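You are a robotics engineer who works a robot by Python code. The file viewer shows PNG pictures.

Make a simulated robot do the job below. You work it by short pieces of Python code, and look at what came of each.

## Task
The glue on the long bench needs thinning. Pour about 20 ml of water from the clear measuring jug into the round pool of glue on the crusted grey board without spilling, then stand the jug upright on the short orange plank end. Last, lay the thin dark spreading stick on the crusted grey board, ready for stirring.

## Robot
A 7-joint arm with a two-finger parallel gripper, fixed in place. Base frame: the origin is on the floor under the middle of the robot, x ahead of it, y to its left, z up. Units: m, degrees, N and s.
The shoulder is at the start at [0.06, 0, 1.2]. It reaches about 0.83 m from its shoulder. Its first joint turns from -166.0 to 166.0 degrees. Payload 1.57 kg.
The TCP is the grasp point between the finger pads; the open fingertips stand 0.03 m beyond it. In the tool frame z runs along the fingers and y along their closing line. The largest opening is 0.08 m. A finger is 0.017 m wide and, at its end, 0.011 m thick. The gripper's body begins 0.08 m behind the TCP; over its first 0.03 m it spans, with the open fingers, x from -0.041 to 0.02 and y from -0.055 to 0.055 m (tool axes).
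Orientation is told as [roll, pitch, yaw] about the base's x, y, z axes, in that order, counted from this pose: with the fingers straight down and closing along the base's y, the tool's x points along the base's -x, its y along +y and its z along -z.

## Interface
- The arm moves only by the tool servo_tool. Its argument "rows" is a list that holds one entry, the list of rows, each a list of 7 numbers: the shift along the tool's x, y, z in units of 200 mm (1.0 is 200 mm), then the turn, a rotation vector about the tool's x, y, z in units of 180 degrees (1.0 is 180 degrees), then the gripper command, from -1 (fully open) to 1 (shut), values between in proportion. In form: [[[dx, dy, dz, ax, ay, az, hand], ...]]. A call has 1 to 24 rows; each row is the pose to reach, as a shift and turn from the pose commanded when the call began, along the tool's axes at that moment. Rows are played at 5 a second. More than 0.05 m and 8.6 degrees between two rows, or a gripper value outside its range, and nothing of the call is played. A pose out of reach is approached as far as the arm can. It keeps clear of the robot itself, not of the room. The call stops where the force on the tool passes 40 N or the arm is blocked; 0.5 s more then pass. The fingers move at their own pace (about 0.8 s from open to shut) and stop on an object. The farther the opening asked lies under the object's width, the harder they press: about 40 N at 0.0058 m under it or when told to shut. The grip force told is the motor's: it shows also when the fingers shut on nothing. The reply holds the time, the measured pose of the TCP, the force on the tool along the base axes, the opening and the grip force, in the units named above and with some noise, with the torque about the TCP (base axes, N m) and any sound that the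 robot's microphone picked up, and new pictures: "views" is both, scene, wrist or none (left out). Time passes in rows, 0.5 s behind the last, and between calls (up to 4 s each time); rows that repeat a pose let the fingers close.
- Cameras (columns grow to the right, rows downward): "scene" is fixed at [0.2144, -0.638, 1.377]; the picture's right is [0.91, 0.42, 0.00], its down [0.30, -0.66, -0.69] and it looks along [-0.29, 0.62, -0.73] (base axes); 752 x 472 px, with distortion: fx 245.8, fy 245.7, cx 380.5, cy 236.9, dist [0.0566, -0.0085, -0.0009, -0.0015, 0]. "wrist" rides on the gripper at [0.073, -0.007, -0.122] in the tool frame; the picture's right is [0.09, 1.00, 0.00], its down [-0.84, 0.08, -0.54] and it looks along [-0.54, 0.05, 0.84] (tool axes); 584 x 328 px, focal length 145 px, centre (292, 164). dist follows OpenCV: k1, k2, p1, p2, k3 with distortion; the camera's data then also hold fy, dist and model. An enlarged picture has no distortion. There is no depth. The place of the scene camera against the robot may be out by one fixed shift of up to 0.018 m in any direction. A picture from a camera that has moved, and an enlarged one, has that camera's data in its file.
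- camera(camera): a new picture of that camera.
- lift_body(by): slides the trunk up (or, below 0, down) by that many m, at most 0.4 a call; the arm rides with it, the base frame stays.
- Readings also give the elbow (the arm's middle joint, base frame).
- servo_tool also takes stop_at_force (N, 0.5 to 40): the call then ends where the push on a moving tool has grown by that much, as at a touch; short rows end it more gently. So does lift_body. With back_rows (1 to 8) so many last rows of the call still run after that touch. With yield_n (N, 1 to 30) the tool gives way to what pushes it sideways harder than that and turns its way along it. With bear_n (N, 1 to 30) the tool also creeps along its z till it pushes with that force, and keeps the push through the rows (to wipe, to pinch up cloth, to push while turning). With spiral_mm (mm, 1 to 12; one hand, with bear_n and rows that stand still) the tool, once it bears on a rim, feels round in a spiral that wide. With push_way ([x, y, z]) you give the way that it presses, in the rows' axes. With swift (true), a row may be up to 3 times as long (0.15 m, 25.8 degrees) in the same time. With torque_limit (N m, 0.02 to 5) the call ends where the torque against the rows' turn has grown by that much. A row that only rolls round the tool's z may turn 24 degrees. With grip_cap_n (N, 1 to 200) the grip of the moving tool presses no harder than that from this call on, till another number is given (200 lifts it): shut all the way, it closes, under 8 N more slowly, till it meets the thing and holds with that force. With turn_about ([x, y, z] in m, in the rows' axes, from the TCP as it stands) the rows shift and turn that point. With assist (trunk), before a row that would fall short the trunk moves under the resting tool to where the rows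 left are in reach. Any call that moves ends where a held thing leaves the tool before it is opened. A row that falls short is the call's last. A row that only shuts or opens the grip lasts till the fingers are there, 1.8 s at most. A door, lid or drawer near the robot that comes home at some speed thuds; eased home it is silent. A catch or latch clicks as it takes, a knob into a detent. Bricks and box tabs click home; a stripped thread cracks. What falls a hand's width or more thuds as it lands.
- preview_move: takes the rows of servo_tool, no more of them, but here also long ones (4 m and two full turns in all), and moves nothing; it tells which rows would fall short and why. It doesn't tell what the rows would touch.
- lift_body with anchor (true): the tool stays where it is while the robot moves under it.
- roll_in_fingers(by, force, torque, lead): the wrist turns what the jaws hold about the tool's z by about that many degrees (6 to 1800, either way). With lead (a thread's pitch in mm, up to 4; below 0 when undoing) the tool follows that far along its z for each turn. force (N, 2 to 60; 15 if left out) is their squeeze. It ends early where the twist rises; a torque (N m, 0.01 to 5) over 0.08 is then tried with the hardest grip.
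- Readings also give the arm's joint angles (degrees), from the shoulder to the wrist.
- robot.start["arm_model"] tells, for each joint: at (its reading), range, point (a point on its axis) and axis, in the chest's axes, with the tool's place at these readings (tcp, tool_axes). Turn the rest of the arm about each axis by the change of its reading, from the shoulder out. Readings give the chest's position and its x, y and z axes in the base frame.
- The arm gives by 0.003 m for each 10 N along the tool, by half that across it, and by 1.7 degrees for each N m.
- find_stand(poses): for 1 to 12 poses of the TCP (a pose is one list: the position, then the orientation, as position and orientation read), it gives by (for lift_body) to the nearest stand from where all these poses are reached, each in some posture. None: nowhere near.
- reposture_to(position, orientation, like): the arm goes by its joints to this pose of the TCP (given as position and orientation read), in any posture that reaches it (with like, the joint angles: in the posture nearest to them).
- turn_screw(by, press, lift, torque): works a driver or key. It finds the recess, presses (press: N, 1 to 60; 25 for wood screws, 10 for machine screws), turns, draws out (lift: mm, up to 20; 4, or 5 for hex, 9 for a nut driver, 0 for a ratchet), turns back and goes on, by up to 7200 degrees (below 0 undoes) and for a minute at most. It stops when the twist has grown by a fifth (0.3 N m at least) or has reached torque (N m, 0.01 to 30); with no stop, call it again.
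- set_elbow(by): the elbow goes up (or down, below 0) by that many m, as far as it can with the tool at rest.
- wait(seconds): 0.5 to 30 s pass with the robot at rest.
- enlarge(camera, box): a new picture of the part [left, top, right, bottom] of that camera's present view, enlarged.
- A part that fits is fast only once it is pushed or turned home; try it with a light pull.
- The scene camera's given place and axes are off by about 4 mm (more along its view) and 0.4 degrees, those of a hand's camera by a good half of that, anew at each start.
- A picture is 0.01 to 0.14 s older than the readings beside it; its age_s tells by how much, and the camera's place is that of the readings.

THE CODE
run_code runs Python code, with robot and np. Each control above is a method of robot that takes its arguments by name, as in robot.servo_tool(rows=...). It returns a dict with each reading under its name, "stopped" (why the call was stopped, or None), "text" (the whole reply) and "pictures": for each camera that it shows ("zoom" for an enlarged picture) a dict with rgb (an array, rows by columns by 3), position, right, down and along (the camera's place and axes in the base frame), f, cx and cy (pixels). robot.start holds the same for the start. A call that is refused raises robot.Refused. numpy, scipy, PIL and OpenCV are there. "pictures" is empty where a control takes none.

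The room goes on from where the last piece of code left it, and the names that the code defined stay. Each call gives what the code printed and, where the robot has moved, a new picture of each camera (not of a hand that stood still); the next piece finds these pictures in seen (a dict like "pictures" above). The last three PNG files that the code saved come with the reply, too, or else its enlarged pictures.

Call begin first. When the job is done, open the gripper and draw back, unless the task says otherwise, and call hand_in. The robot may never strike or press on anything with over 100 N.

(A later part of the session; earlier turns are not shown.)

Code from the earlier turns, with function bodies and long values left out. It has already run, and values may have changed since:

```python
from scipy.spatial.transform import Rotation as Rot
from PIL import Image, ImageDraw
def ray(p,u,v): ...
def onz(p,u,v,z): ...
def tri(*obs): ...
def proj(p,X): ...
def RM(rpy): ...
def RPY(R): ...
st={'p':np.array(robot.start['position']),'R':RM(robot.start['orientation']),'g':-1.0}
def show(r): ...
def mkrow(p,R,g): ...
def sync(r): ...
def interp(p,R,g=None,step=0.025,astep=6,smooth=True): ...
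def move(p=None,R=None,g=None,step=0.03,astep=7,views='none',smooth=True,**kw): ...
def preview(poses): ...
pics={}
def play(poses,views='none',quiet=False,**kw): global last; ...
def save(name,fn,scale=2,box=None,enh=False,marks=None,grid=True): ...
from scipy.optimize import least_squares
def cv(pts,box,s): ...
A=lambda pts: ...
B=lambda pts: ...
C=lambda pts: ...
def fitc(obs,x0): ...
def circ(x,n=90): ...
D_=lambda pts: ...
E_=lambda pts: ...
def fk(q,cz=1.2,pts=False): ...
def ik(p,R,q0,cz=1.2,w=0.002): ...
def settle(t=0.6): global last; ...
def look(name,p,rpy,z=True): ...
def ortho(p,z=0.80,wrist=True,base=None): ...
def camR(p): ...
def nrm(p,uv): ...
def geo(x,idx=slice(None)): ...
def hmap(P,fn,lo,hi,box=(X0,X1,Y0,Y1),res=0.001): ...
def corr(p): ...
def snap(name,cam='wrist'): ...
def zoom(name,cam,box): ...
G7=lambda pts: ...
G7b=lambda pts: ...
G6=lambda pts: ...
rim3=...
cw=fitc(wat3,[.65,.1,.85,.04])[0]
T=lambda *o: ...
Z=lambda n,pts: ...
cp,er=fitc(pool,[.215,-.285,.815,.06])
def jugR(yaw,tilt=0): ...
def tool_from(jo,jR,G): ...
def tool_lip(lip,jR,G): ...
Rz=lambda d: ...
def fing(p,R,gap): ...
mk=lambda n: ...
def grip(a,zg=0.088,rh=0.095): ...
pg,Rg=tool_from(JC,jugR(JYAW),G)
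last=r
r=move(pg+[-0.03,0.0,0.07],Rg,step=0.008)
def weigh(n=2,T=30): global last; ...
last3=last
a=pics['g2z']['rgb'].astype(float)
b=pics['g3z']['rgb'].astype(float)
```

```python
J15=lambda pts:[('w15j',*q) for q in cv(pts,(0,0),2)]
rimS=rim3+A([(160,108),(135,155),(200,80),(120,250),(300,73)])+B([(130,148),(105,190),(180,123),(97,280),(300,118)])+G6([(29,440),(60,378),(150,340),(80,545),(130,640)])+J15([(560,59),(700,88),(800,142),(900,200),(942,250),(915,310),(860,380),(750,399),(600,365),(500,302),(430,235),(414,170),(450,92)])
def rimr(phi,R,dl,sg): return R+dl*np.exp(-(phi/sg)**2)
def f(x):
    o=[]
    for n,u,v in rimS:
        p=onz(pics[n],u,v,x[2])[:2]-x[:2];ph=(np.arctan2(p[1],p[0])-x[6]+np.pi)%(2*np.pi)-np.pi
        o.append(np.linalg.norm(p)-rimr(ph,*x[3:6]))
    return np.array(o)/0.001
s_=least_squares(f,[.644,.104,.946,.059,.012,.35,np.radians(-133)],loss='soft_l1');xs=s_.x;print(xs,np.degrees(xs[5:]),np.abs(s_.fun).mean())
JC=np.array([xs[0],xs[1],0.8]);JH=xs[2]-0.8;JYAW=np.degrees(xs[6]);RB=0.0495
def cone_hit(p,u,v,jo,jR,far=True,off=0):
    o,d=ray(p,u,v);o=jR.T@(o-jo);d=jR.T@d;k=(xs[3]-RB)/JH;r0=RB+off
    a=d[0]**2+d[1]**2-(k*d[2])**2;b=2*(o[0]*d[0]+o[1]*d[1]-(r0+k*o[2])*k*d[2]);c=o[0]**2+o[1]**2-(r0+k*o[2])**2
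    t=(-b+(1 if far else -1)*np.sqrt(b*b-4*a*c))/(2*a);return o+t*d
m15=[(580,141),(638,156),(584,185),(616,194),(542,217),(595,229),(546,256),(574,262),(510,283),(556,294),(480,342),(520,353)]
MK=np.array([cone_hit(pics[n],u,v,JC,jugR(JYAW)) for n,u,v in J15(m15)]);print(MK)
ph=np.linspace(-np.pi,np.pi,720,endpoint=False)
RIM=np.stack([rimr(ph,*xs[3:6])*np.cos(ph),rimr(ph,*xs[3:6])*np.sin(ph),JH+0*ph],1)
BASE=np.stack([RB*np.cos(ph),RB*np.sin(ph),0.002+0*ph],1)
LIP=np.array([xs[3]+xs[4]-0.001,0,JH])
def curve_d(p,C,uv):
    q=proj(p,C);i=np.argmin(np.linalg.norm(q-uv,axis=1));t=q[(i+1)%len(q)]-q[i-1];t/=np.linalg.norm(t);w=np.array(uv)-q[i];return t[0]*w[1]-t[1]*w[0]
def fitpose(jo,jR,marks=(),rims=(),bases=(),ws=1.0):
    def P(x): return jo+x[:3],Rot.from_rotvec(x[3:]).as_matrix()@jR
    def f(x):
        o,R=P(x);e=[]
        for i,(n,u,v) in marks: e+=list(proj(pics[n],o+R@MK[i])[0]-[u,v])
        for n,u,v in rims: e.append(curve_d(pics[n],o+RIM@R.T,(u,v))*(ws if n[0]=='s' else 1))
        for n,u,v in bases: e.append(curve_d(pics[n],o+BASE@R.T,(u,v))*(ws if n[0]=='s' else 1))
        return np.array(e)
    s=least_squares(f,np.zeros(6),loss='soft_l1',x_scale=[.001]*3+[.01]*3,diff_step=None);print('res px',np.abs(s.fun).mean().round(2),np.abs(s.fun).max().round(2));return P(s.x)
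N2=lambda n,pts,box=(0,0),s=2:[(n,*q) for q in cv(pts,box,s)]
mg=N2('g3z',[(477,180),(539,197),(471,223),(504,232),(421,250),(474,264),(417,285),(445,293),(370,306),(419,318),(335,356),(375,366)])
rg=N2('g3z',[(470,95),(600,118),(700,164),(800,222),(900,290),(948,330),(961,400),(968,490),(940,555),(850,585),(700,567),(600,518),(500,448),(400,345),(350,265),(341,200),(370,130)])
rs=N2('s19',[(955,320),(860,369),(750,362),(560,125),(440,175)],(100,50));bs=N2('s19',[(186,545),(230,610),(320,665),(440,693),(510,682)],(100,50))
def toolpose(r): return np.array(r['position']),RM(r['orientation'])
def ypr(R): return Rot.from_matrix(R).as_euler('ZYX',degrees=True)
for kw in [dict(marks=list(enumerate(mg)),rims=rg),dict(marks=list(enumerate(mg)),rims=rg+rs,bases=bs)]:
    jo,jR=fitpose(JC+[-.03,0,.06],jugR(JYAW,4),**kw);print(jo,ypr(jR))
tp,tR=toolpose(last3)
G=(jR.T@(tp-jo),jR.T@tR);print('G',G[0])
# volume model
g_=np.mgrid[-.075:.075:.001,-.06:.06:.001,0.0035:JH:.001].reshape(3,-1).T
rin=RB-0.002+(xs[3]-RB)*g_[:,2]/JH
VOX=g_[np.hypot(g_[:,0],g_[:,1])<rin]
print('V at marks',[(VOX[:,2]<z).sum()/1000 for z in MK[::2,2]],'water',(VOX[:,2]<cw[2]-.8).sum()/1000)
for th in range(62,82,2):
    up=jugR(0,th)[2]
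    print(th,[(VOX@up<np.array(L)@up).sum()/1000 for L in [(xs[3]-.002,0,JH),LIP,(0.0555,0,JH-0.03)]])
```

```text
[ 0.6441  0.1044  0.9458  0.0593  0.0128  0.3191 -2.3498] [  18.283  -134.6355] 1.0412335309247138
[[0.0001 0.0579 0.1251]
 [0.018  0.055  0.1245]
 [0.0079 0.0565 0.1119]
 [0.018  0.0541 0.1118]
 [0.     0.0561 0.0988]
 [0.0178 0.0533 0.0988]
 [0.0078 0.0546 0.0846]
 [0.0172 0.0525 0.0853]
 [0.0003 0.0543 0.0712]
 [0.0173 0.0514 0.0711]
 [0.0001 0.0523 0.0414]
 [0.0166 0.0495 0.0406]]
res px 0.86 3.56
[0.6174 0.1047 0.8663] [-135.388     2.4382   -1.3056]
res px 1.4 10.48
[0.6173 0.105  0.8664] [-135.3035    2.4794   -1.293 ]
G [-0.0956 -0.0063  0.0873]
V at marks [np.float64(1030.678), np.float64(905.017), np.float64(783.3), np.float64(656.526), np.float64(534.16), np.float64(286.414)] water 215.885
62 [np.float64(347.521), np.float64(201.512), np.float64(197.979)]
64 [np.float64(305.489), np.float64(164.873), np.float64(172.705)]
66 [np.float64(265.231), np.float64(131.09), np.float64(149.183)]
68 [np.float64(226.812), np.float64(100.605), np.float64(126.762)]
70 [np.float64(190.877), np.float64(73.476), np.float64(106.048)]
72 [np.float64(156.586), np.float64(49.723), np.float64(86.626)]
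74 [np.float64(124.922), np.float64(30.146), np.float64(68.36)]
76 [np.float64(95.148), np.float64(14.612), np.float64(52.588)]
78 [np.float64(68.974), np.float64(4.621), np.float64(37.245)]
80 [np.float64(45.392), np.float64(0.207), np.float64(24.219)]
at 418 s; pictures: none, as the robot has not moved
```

```python
js={'lip':jo+jR@LIP,'yaw':-135.3,'tilt':2.5}
def jpose(lip,yaw,tilt): 
    p,R=tool_lip(np.array(lip,float),jugR(yaw,tilt),G);return (p,R,1.0)
def jpath(lip=None,yaw=None,tilt=None,step=0.015,astep=3,smooth=True):
    lip=js['lip'] if lip is None else np.array(lip,float);yaw=js['yaw'] if yaw is None else yaw;tilt=js['tilt'] if tilt is None else tilt
    n=int(np.ceil(max(np.linalg.norm(lip-js['lip'])/step,abs(yaw-js['yaw'])/astep,abs(tilt-js['tilt'])/astep,1)*(1.5 if smooth else 1)))
    out=[]
    for i in range(1,n+1):
        s=i/n
        if smooth:s=s*s*(3-2*s)
        out.append((js['lip']+(lip-js['lip'])*s,js['yaw']+(yaw-js['yaw'])*s,js['tilt']+(tilt-js['tilt'])*s))
    return out
def jplay(P,**kw):
    while P:
        c,P=P[:24],P[24:]
        r=play([jpose(*q) for q in c],quiet=bool(P),**kw)
        if r['stopped']:
            R=st['R']@G[1].T;o=st['p']-R@G[0];a=ypr(R);js.update(lip=o+R@LIP,tilt=a[1],yaw=a[0]+360*round((js['yaw']-a[0])/360));break
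        js.update(lip=c[-1][0],yaw=c[-1][1],tilt=c[-1][2])
    return r
def jmove(lip=None,yaw=None,tilt=None,step=0.015,astep=3,smooth=True,**kw): return jplay(jpath(lip,yaw,tilt,step,astep,smooth),**kw)
print(js)
r=jmove([0.50,0.0,1.025],-145,0)
r=robot.lift_body(by=0.07,anchor=True);show(r);sync(r)
r=jmove([0.40,-0.15,1.025],-175,0)
```

```text
{'lip': array([0.5647, 0.0483, 1.009 ]), 'yaw': -135.3, 'tilt': 2.5}
t 420.5 pos [0.6326, 0.1013, 0.9659] ori [6.4, 62.9, 132.6] F [-0.8, 0.6, -3.4] T [0.21, -0.27, -0.01] gap 0.0096 gf 30.4 stopped None
   q [-63.2, 75.3, 74.9, 68.8, -124.1, -61.6, -120.3] elbow [0.2191, 0.2471, 1.0358] chest [0.001, -0.0003, 1.1033]
   >> joints allow a turn about the tool's z of: [290.0, -70.0]
t 422.3 pos [0.6324, 0.1009, 0.9655] ori [6.4, 63.1, 132.5] F [0.8, -0.3, -2.8] T [0.2, -0.27, 0.03] gap 0.0096 gf 29.9 stopped None
   q [-62.5, 68.9, 77.2, 65.4, -122.7, -60.0, -113.2] elbow [0.2154, 0.2373, 1.0679] chest [0.0002, -0.0007, 1.1691]
t 426.5 pos [0.5684, -0.1282, 0.966] ori [5.2, 63.1, 101.9] F [0.2, -0.3, -3.9] T [0.04, -0.29, -0.02] gap 0.0096 gf 30.0 stopped None
   q [-48.1, 66.6, 80.1, 78.9, -121.8, -62.6, -113.7] elbow [0.2687, 0.1882, 1.0564] chest [0.0002, 0.0012, 1.1711]
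   >> joints allow a turn about the tool's z of: [290.0, -80.0]
at 427 s; pictures: scene, wrist
```

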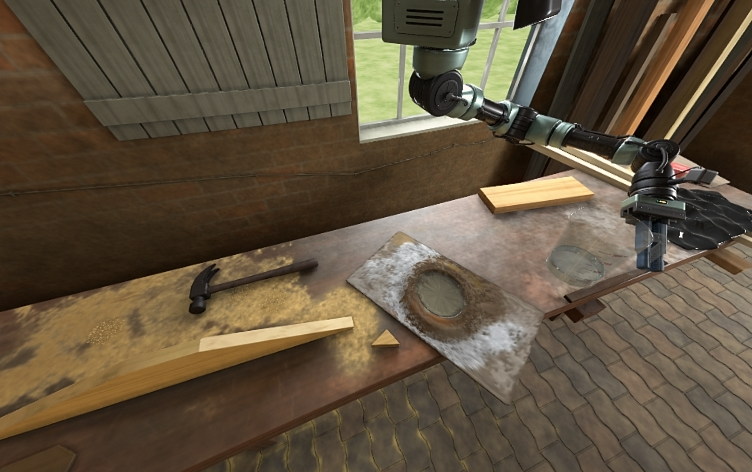

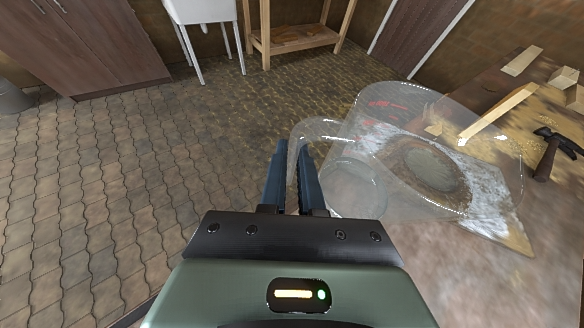

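```python
zoom('spool0','scene',[400,255,480,330])
PY=-213
PL=np.array([cp[0],cp[1],0])-0.012*jugR(PY)[:,0]
def lipz(th,cl=0.014):
    t=np.radians(th);return 0.805+cl+JH*np.cos(t)-(LIP[0]-RB)*np.sin(t)
def LP(th,cl=0.014): return np.array([PL[0],PL[1],lipz(th,cl)])
r=jmove(LP(0,0.05),PY,0)
preview([jpose(LP(t,0.03),PY,t) for t in range(5,80,5)])
q=np.array(r['joint angles'])
for t in [20,40,60,72]:
    q,er=ik(*jpose(LP(t),PY,t)[:2],q,r['chest position'][2]);print(t,q.round(0),er,fk(q,r['chest position'][2],True)[2][[3,5]].round(2).tolist())
```

```text
t 431.4 pos [0.3743, -0.3832, 0.9407] ori [6.1, 63.2, 64.7] F [-0.3, -0.3, -3.3] T [-0.17, -0.29, -0.04] gap 0.0096 gf 29.9 stopped None
   q [-16.4, 64.1, 84.0, 83.2, -121.6, -62.3, -111.5] elbow [0.3311, 0.0503, 1.0432] chest [0.0002, 0.0001, 1.1721]
   >> joints allow a turn about the tool's z of: [290.0, -80.0]
every row is in reach
20 [ -21.   60.   84.   91. -114.  -54. -100.] 0.00023454369688216678 [[0.32, 0.07, 1.03], [0.46, -0.2, 1.04]]
40 [ -29.   56.   84.  103. -106.  -47.  -90.] 0.00028115470365899873 [[0.3, 0.09, 1.01], [0.42, -0.18, 1.05]]
60 [-40.  48.  90. 114. -99. -41. -73.] 0.0003944624543734228 [[0.25, 0.12, 0.97], [0.38, -0.15, 1.04]]
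72 [-50.  42.  98. 120. -98. -39. -58.] 0.0004512315568384182 [[0.21, 0.13, 0.95], [0.35, -0.13, 1.01]]
at 431 s; pictures: scene, wrist, 142_zoom.png
```

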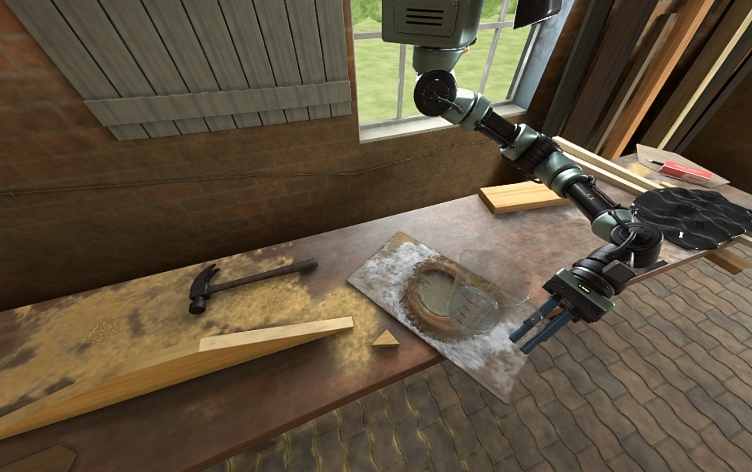

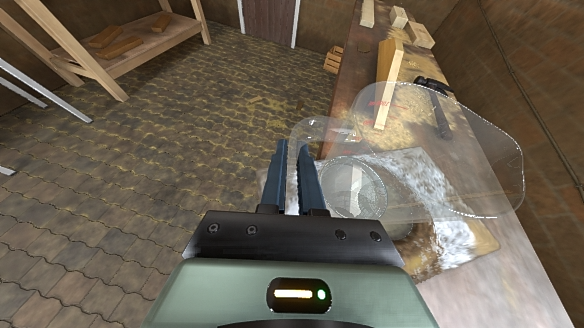

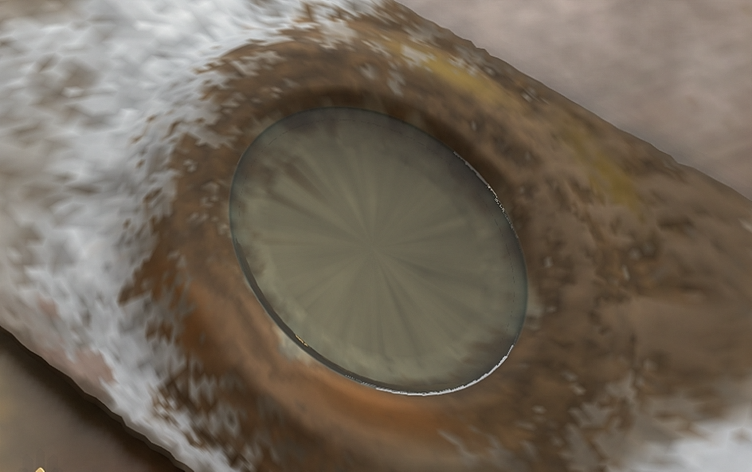

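```python
def tiltpath(t0,t1,cl0,cl1,rate=2.0):
    n=max(1,int(np.ceil(abs(t1-t0)/rate*1.5)));o=[]
    for i in range(1,n+1):
        s=i/n;s=s*s*(3-2*s);t=t0+(t1-t0)*s;o.append((LP(t,cl0+(cl1-cl0)*s),PY,t))
    return o
r=jplay(tiltpath(0,48,0.05,0.03,3.0));settle(2)
zoom('t48z','wrist',[280,55,560,235]);zoom('s48','scene',[390,215,550,365]);last48=last
def overlay(n,r=None):
    tp,tR=toolpose(r or last);R=tR@G[1].T;o=tp-R@G[0];p=pics[n]
    return [(proj(p,o+RIM[::6]@R.T),'lime'),(proj(p,o+BASE[::6]@R.T),'cyan'),(proj(p,o+MK@R.T),'yellow')]
save('t48z','a.png',2,enh=True,marks=overlay('t48z'));save('s48','b.png',1.6,enh=True,marks=overlay('s48'))
```

```text
t 436.7 pos [0.3622, -0.3758, 1.0002] ori [-67.9, 39.7, 3.0] F [0.0, 0.0, -3.2] T [-0.06, -0.14, 0.03] gap 0.0096 gf 30.6 stopped None
   q [-31.7, 56.1, 85.1, 108.8, -103.2, -43.1, -86.5] elbow [0.2907, 0.1078, 1.0081] chest [0.0002, 0.0001, 1.172]
   >> joints allow a turn about the tool's z of: [260.0, -120.0]
at 439 s; pictures: scene, wrist, a.png, b.png
```

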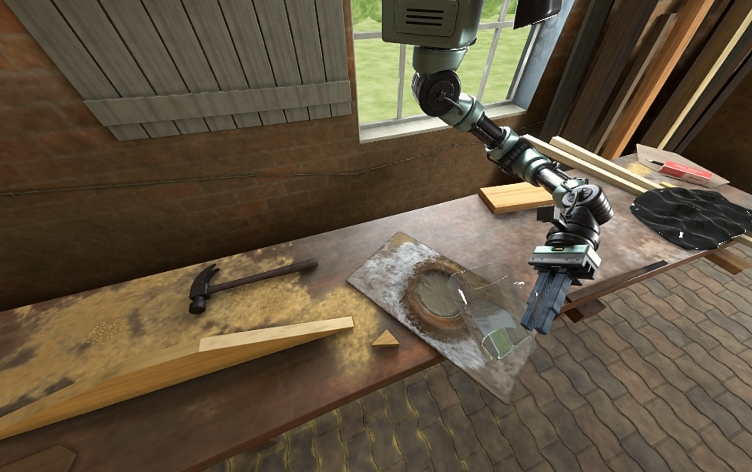

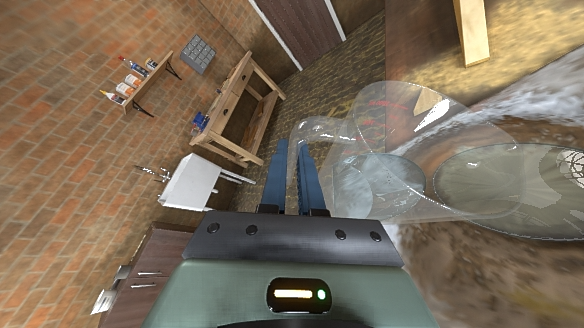

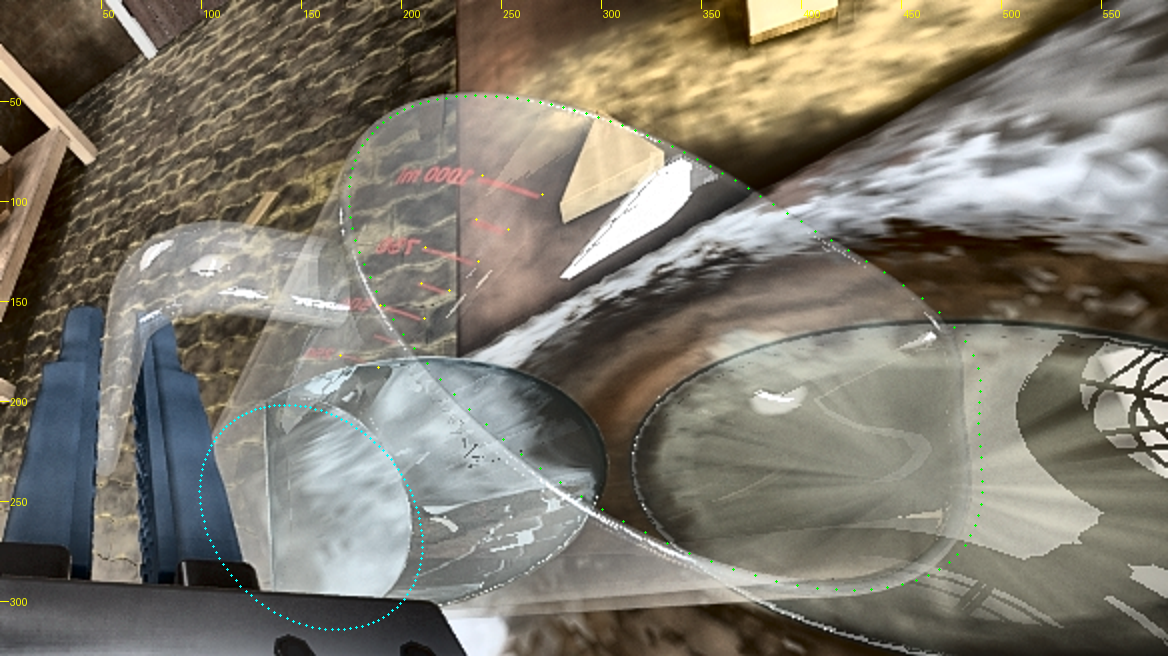

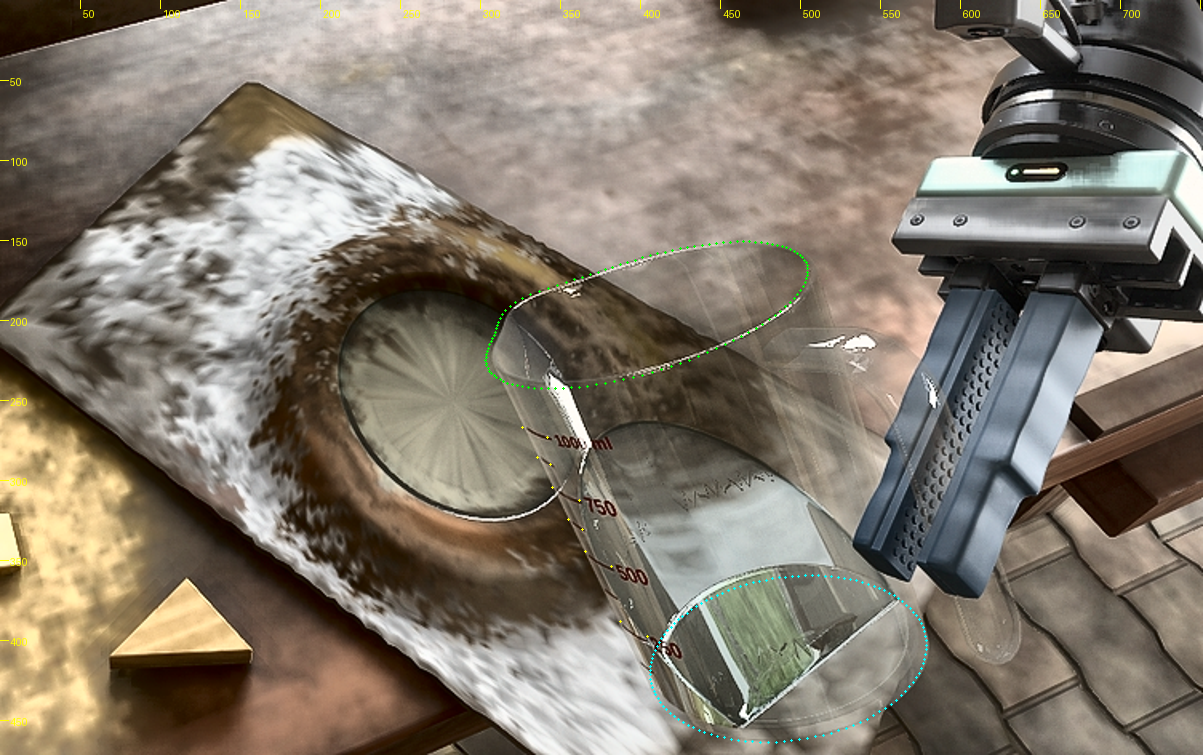

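```python
def jugnow(r=None):
    tp,tR=toolpose(r or last);R=tR@G[1].T;return tp-R@G[0],R
o,R=jugnow(last48);print(ypr(R),o+R@LIP,'tip',cone_hit(pics['t48z'],303,232,o,R,off=-0.002))
r=jplay(tiltpath(48,55,0.03,0.016,1.0));settle(4)
o,R=jugnow();print(ypr(R),o+R@LIP,'lowest',(o+BASE@R.T)[:,2].min())
zoom('t55z','wrist',[320,130,540,240]);zoom('s55','scene',[420,245,550,365]);last55=last
save('t55z','a.png',2,enh=True);save('s55','b.png',1.6,enh=True,marks=overlay('s55'))
```

```text
[147.4653  48.134    0.0207] [ 0.2287 -0.2984  0.9156] tip [ 0.0525 -0.008   0.084 ]
t 441.3 pos [0.3543, -0.3695, 0.989] ori [-72.5, 34.0, -0.1] F [0.5, -0.5, -3.8] T [-0.05, -0.07, 0.0] gap 0.0095 gf 29.9 stopped None
   q [-35.8, 51.3, 87.7, 111.3, -100.9, -41.9, -78.3] elbow [0.2682, 0.114, 0.9833] chest [0.0002, 0.0001, 1.172]
   >> joints allow a turn about the tool's z of: [250.0, -130.0]
[147.0781  54.9599  -0.12  ] [ 0.2302 -0.2969  0.8862] lowest 0.8212733336425316
at 445 s; pictures: scene, wrist, a.png, b.png
```

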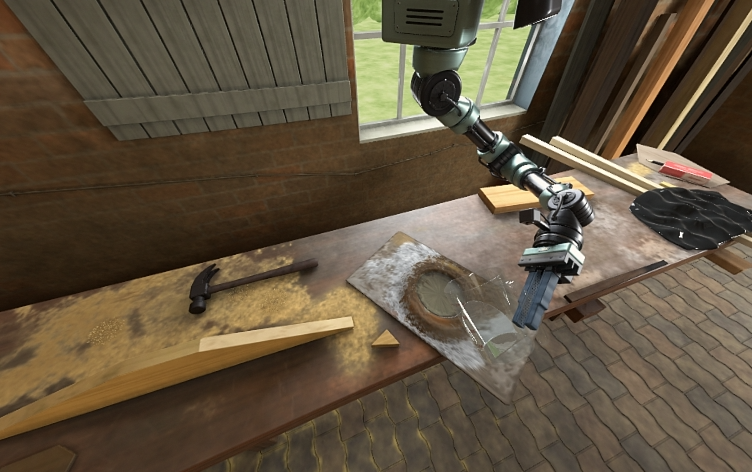

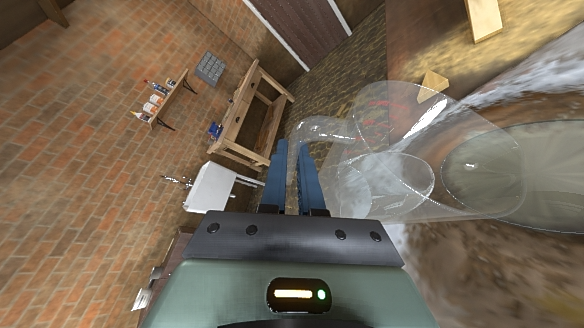

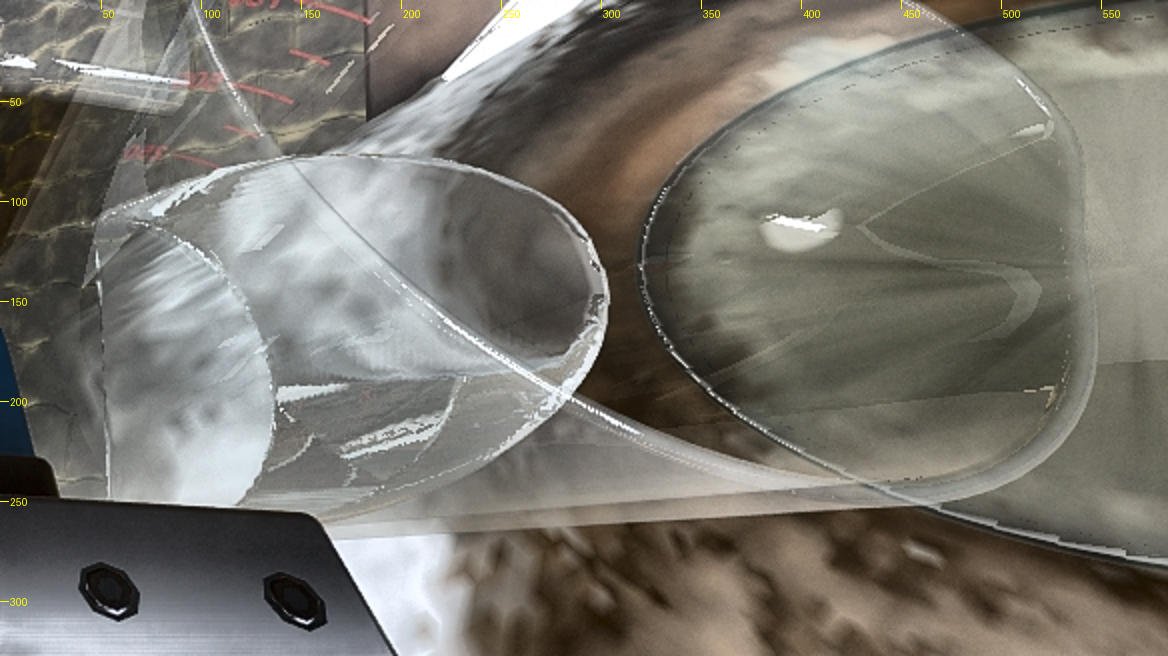

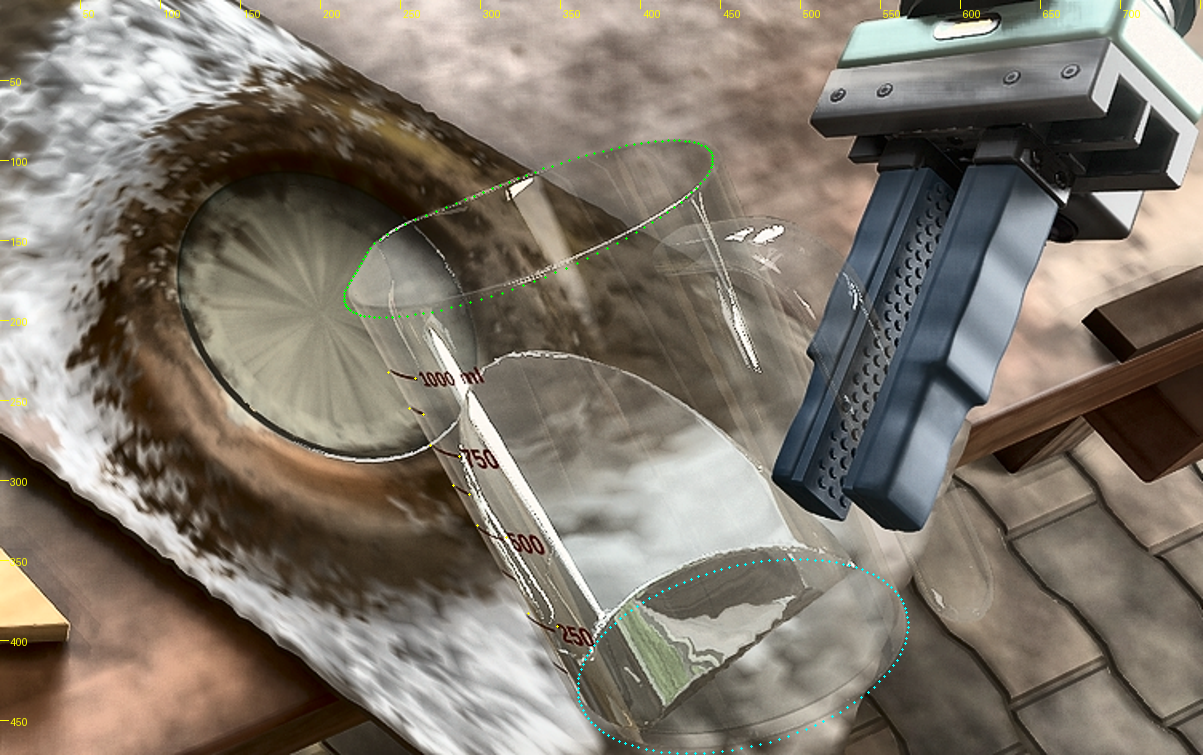

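```python
ZF=0.008
VX=VOX[VOX[:,2]>ZF]; VXj=VX+np.random.default_rng(0).uniform(-.0005,.0005,VX.shape)
def rinner(z): return RB-0.002+(xs[3]-RB)*z/JH
def level(V,up): return np.partition(VXj@up,int(V*1000))[int(V*1000)]
def vol(h,up): return (VXj@up<h).sum()/1000
def outline(V,up):
    h=level(V,up);k=(xs[3]-RB)/JH;r0=RB-.002;c=np.cos(ph)*up[0]+np.sin(ph)*up[1]
    z=(h-r0*c)/(k*c+up[2]);r=r0+k*z;P=np.stack([r*np.cos(ph),r*np.sin(ph),z],1)[(z>ZF)&(z<0.2)]
    y=np.linspace(-.047,.047,60);x=(h-up[2]*ZF-up[1]*y)/up[0];Q=np.stack([x,y,ZF+0*y],1);Q=Q[np.hypot(x,y)<rinner(ZF)]
    return P,Q
def wvol(n,pts,r):
    o,R=jugnow(r);up=R[2];return [round(vol(cone_hit(pics[n],u,v,o,R,off=-0.002)@up,up),1) for u,v in pts]
print('48',wvol('t48z',[(303,232),(250,182),(280,272)],last48))
print('55',wvol('t55z',[(303.5,150),(250,87),(250,224),(180,77)],last55))
for t in range(48,76,3):
    P,Q=outline(182,jugR(0,t)[2]);print(t,P[:,2].max().round(4),Q[:,0].mean().round(4))
ims=[pics['t55z']['rgb']]
for i in range(3):
    settle([0.7,5,15][i]);ims.append(zoom('t55z%d'%i,'wrist',[320,130,540,240])['rgb'])
last55=last
Image.fromarray(np.vstack([np.hstack([a[60:270,20:340] for a in ims[:2]]),np.hstack([a[60:270,20:340] for a in ims[2:]])]).astype(np.uint8)).resize((1280,840),Image.BICUBIC).save('a.png')
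o,R=jugnow();mk=[]
for V,col in [(182,'red'),(162,'lime')]:
    P,Q=outline(V,R[2]);mk.append((proj(pics['t55z2'],o+np.vstack([P[::4],Q])@R.T),col))
save('t55z2','b.png',3,(20,50,360,280),marks=mk)
```

```text
48 [np.float64(174.7), np.float64(188.6), np.float64(151.7)]
55 [np.float64(166.6), np.float64(178.7), np.float64(151.6), np.float64(186.2)]
48 0.0859 -0.0168
51 0.0911 -0.0136
54 0.0968 -0.0105
57 0.1033 -0.0074
60 0.1107 -0.0043
63 0.1193 -0.0012
66 0.1298 0.002
69 0.1428 0.0054
72 0.1599 0.0089
75 0.185 0.0125
at 466 s; pictures: scene, wrist, a.png, b.png
```

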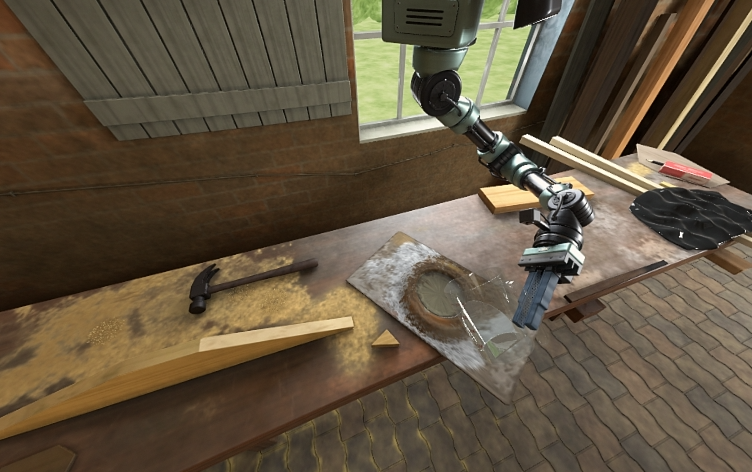

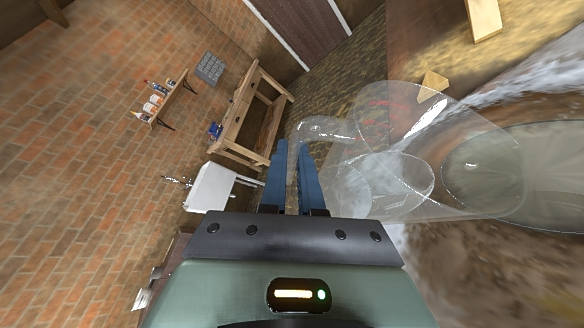

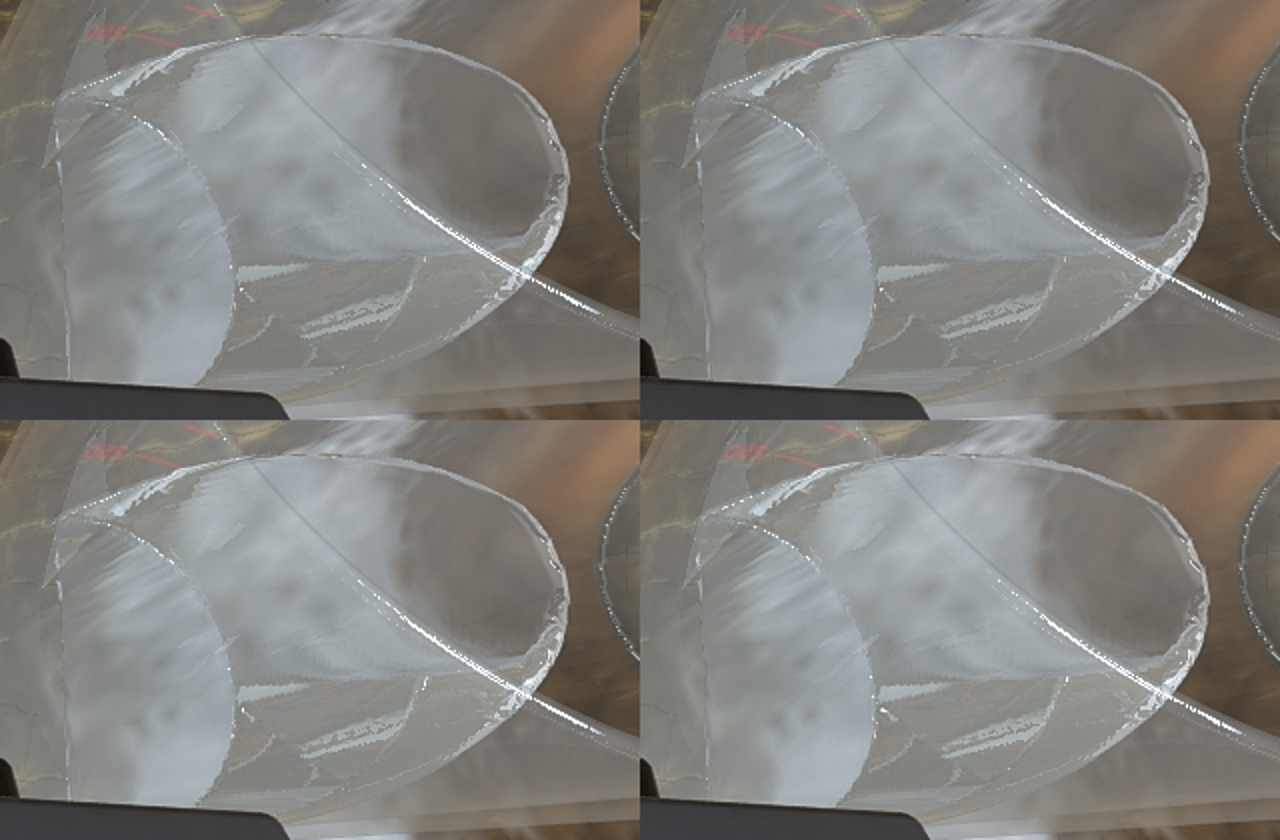

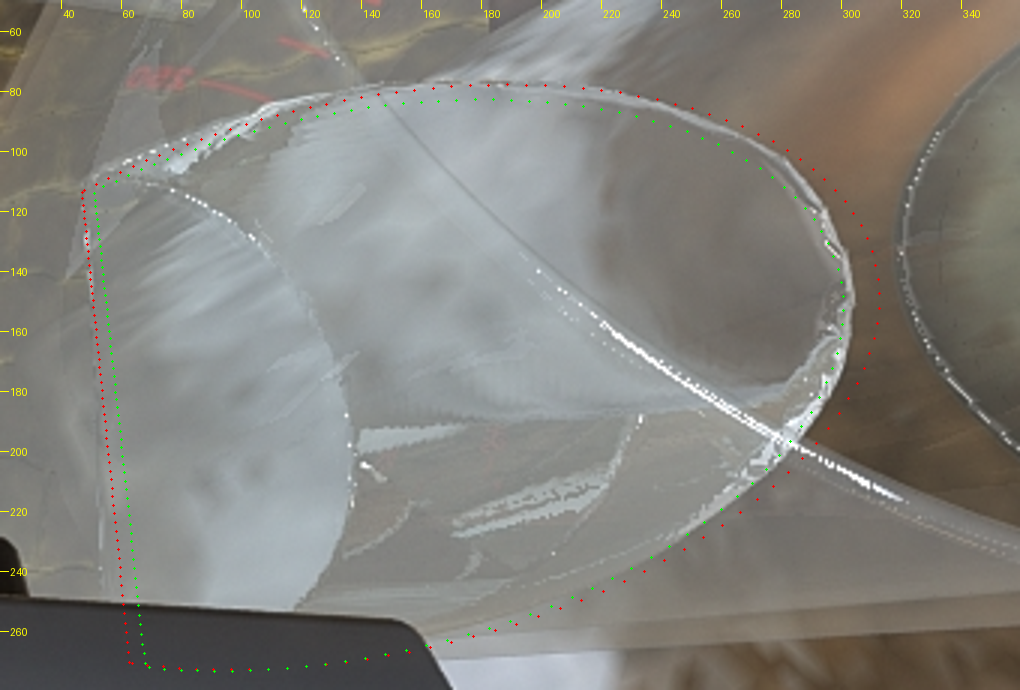

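```python
W_1=weigh(2)
def tile(ims,fn,sc=1.0,cols=2):
    h=max(a.shape[0] for a in ims);w=max(a.shape[1] for a in ims);rows=(len(ims)+cols-1)//cols
    T=np.zeros((h*rows,w*cols,3),np.uint8)
    for i,a in enumerate(ims): T[(i//cols)*h:(i//cols)*h+a.shape[0],(i%cols)*w:(i%cols)*w+a.shape[1]]=a
    Image.fromarray(T).resize((int(T.shape[1]*sc),int(T.shape[0]*sc)),Image.BICUBIC).save(fn)
def pulse(th,hold=2,name='p'):
    P=tiltpath(55,th,0.016,0.014,1.0);P+= [P[-1]]*hold
    r=play([jpose(*q) for q in P],quiet=True);t1=r['clock'];o,R=jugnow(r)
    a=zoom(name+'w','wrist',[320,130,560,250]);b=zoom('s'+name,'scene',[420,255,520,335])
    Pb=[(LP(t,0.015),PY,t) for t in (th-1.2,th-3)]+tiltpath(th-3,55,0.015,0.016,1.0)
    r2=play([jpose(*q) for q in Pb],quiet=True);js.update(lip=Pb[-1][0],yaw=PY,tilt=55)
    print('top tilt',ypr(R).round(2),'lip',o+R@LIP,'lowest',(o+BASE@R.T)[:,2].min().round(4),'t',t1,r2['clock'],len(Pb),'F',r['ft_force'],'elbow',r['elbow'])
    for x in (r,r2):
        if 'sound' in x['text'] or 'heard' in x['text']: print(x['text'])
    settle(4);o,R=jugnow();print('back tilt',ypr(R).round(2))
    c=zoom(name+'r','wrist',[320,130,540,240])
    save(name+'w','a.png',1.8,enh=True,grid=False);save('s'+name,'b.png',1.2,grid=False);save(name+'r','c.png',3,(20,50,360,280))
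pulse(60,2,'p60')
```

```text
weights [-3.52 -3.6 ] mean [ 0.005 -0.05  -3.56 ]
top tilt [146.7   60.08  -0.72] lip [ 0.2289 -0.2959  0.8717] lowest 0.8186 t 528.3 529.8 5 F [-0.6, 0.0, -3.5] elbow [0.255, 0.1187, 0.9755]
back tilt [146.98  55.39  -0.26]
at 534 s; pictures: scene, wrist, a.png, b.png, c.png
```

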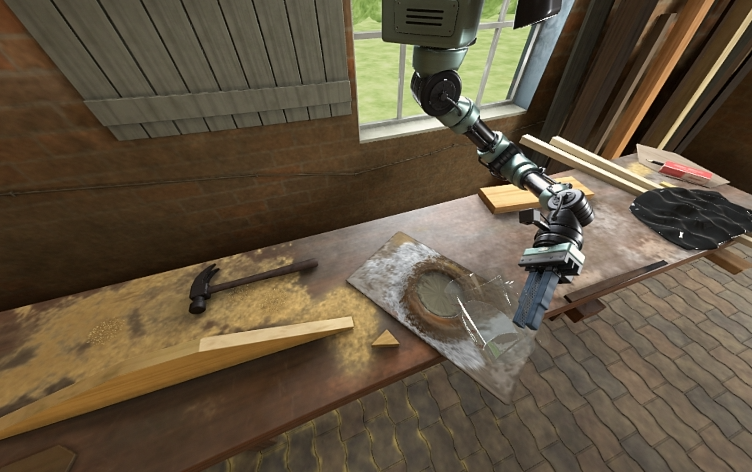

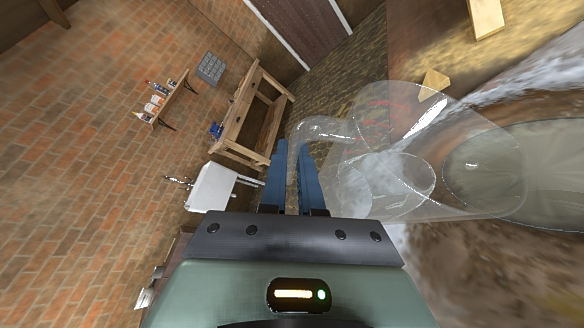

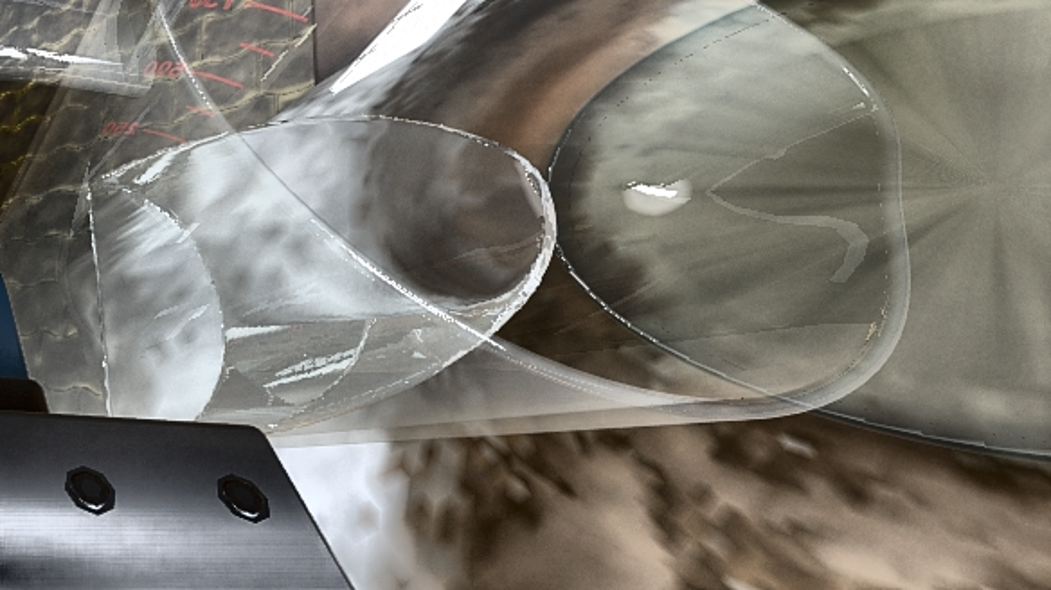

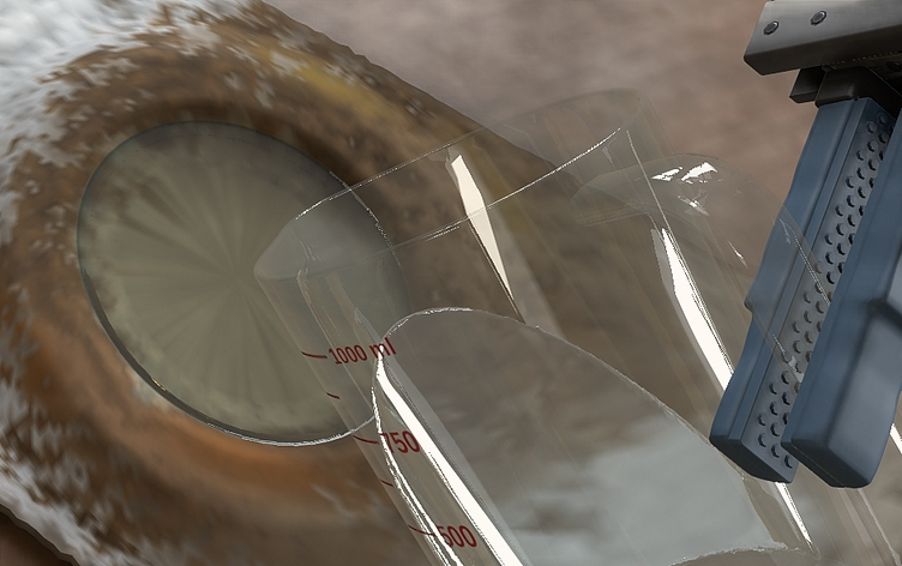

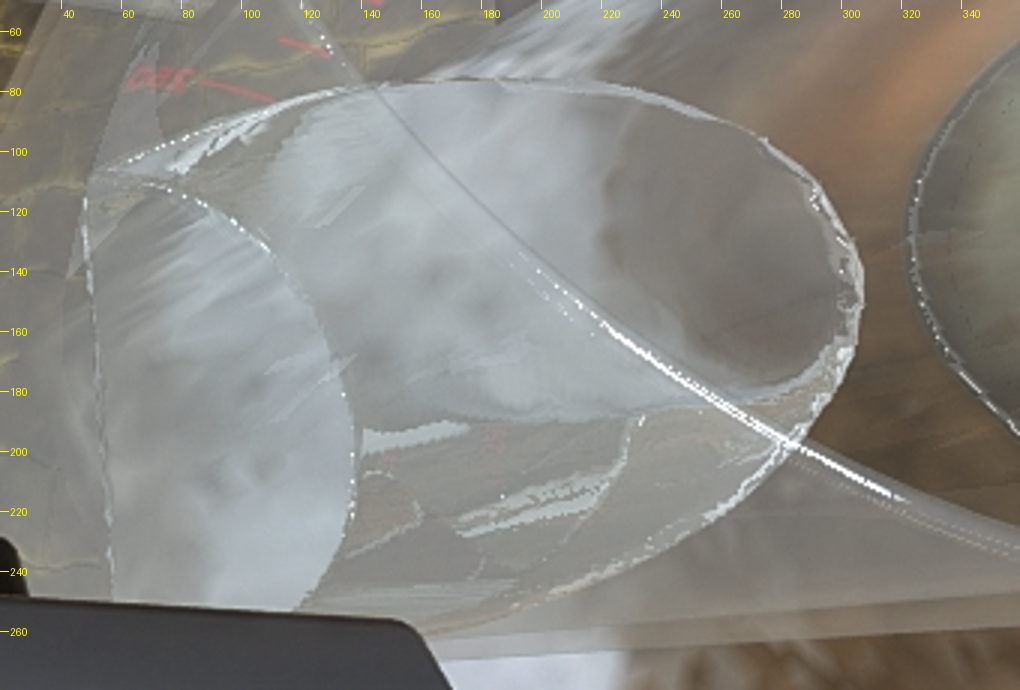

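```python
print(wvol('p60r',[(307.3,147),(250,86.5),(180,76)],last), wvol('t55z2',[(303.5,150),(250,87),(180,77)],last55))
pulse(62,2,'p62')
```

```text
[np.float64(166.9), np.float64(171.2), np.float64(181.5)] [np.float64(166.6), np.float64(178.7), np.float64(186.2)]
top tilt [147.36  61.91  -0.04] lip [ 0.2285 -0.2972  0.8685] lowest 0.8198 t 536.5 538.7 8 F [-0.2, 0.1, -3.9] elbow [0.2461, 0.1243, 0.9695]
back tilt [146.89  55.17  -0.53]
at 543 s; pictures: scene, wrist, a.png, b.png, c.png
```

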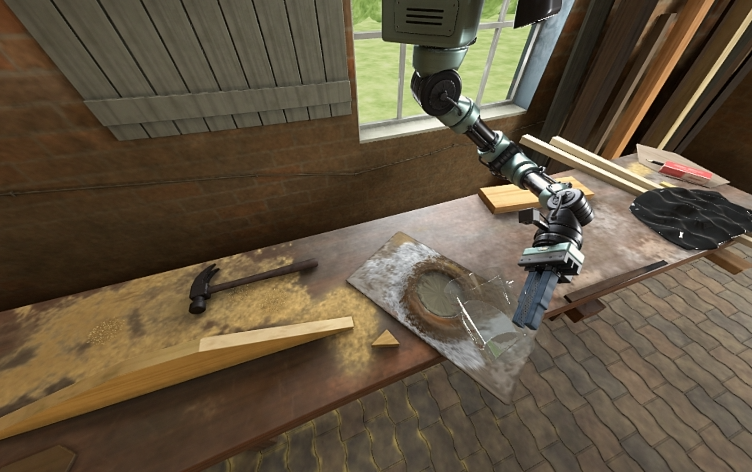

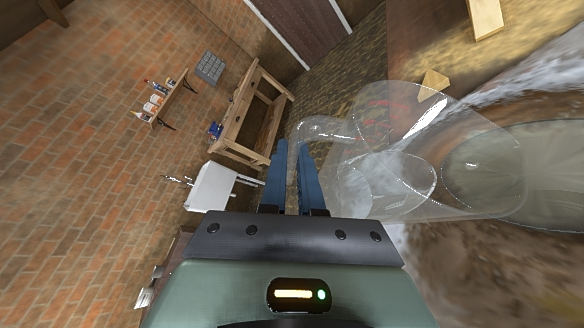

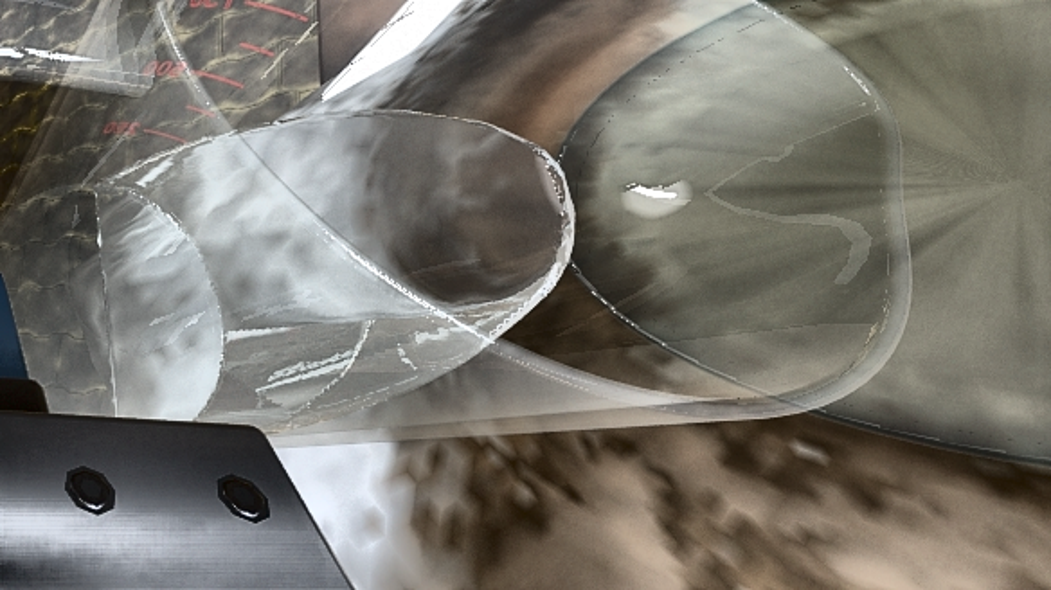

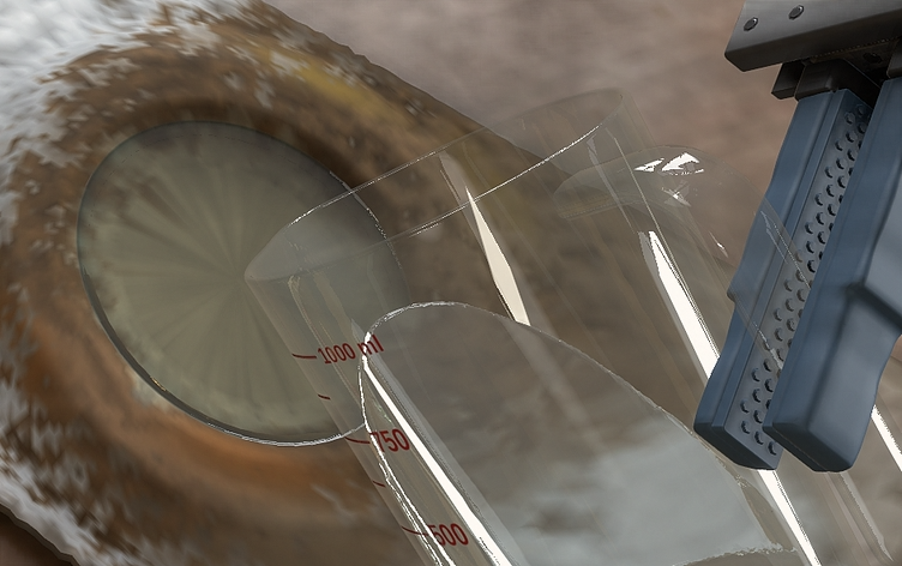

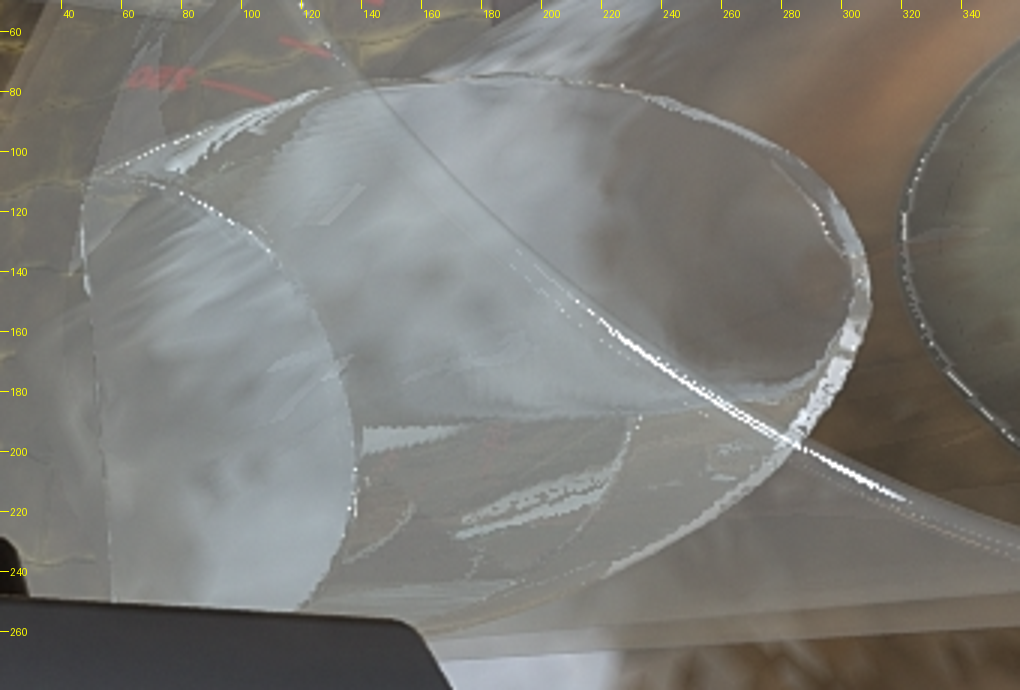

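```python
pulse(64,2,'p64')
```

```text
top tilt [147.75  63.88   0.39] lip [ 0.2289 -0.2983  0.8631] lowest 0.8191 t 546.0 548.8 11 F [0.2, -0.1, -4.1] elbow [0.239, 0.1232, 0.9626]
back tilt [147.51  55.13   0.03]
at 553 s; pictures: scene, wrist, a.png, b.png, c.png
```

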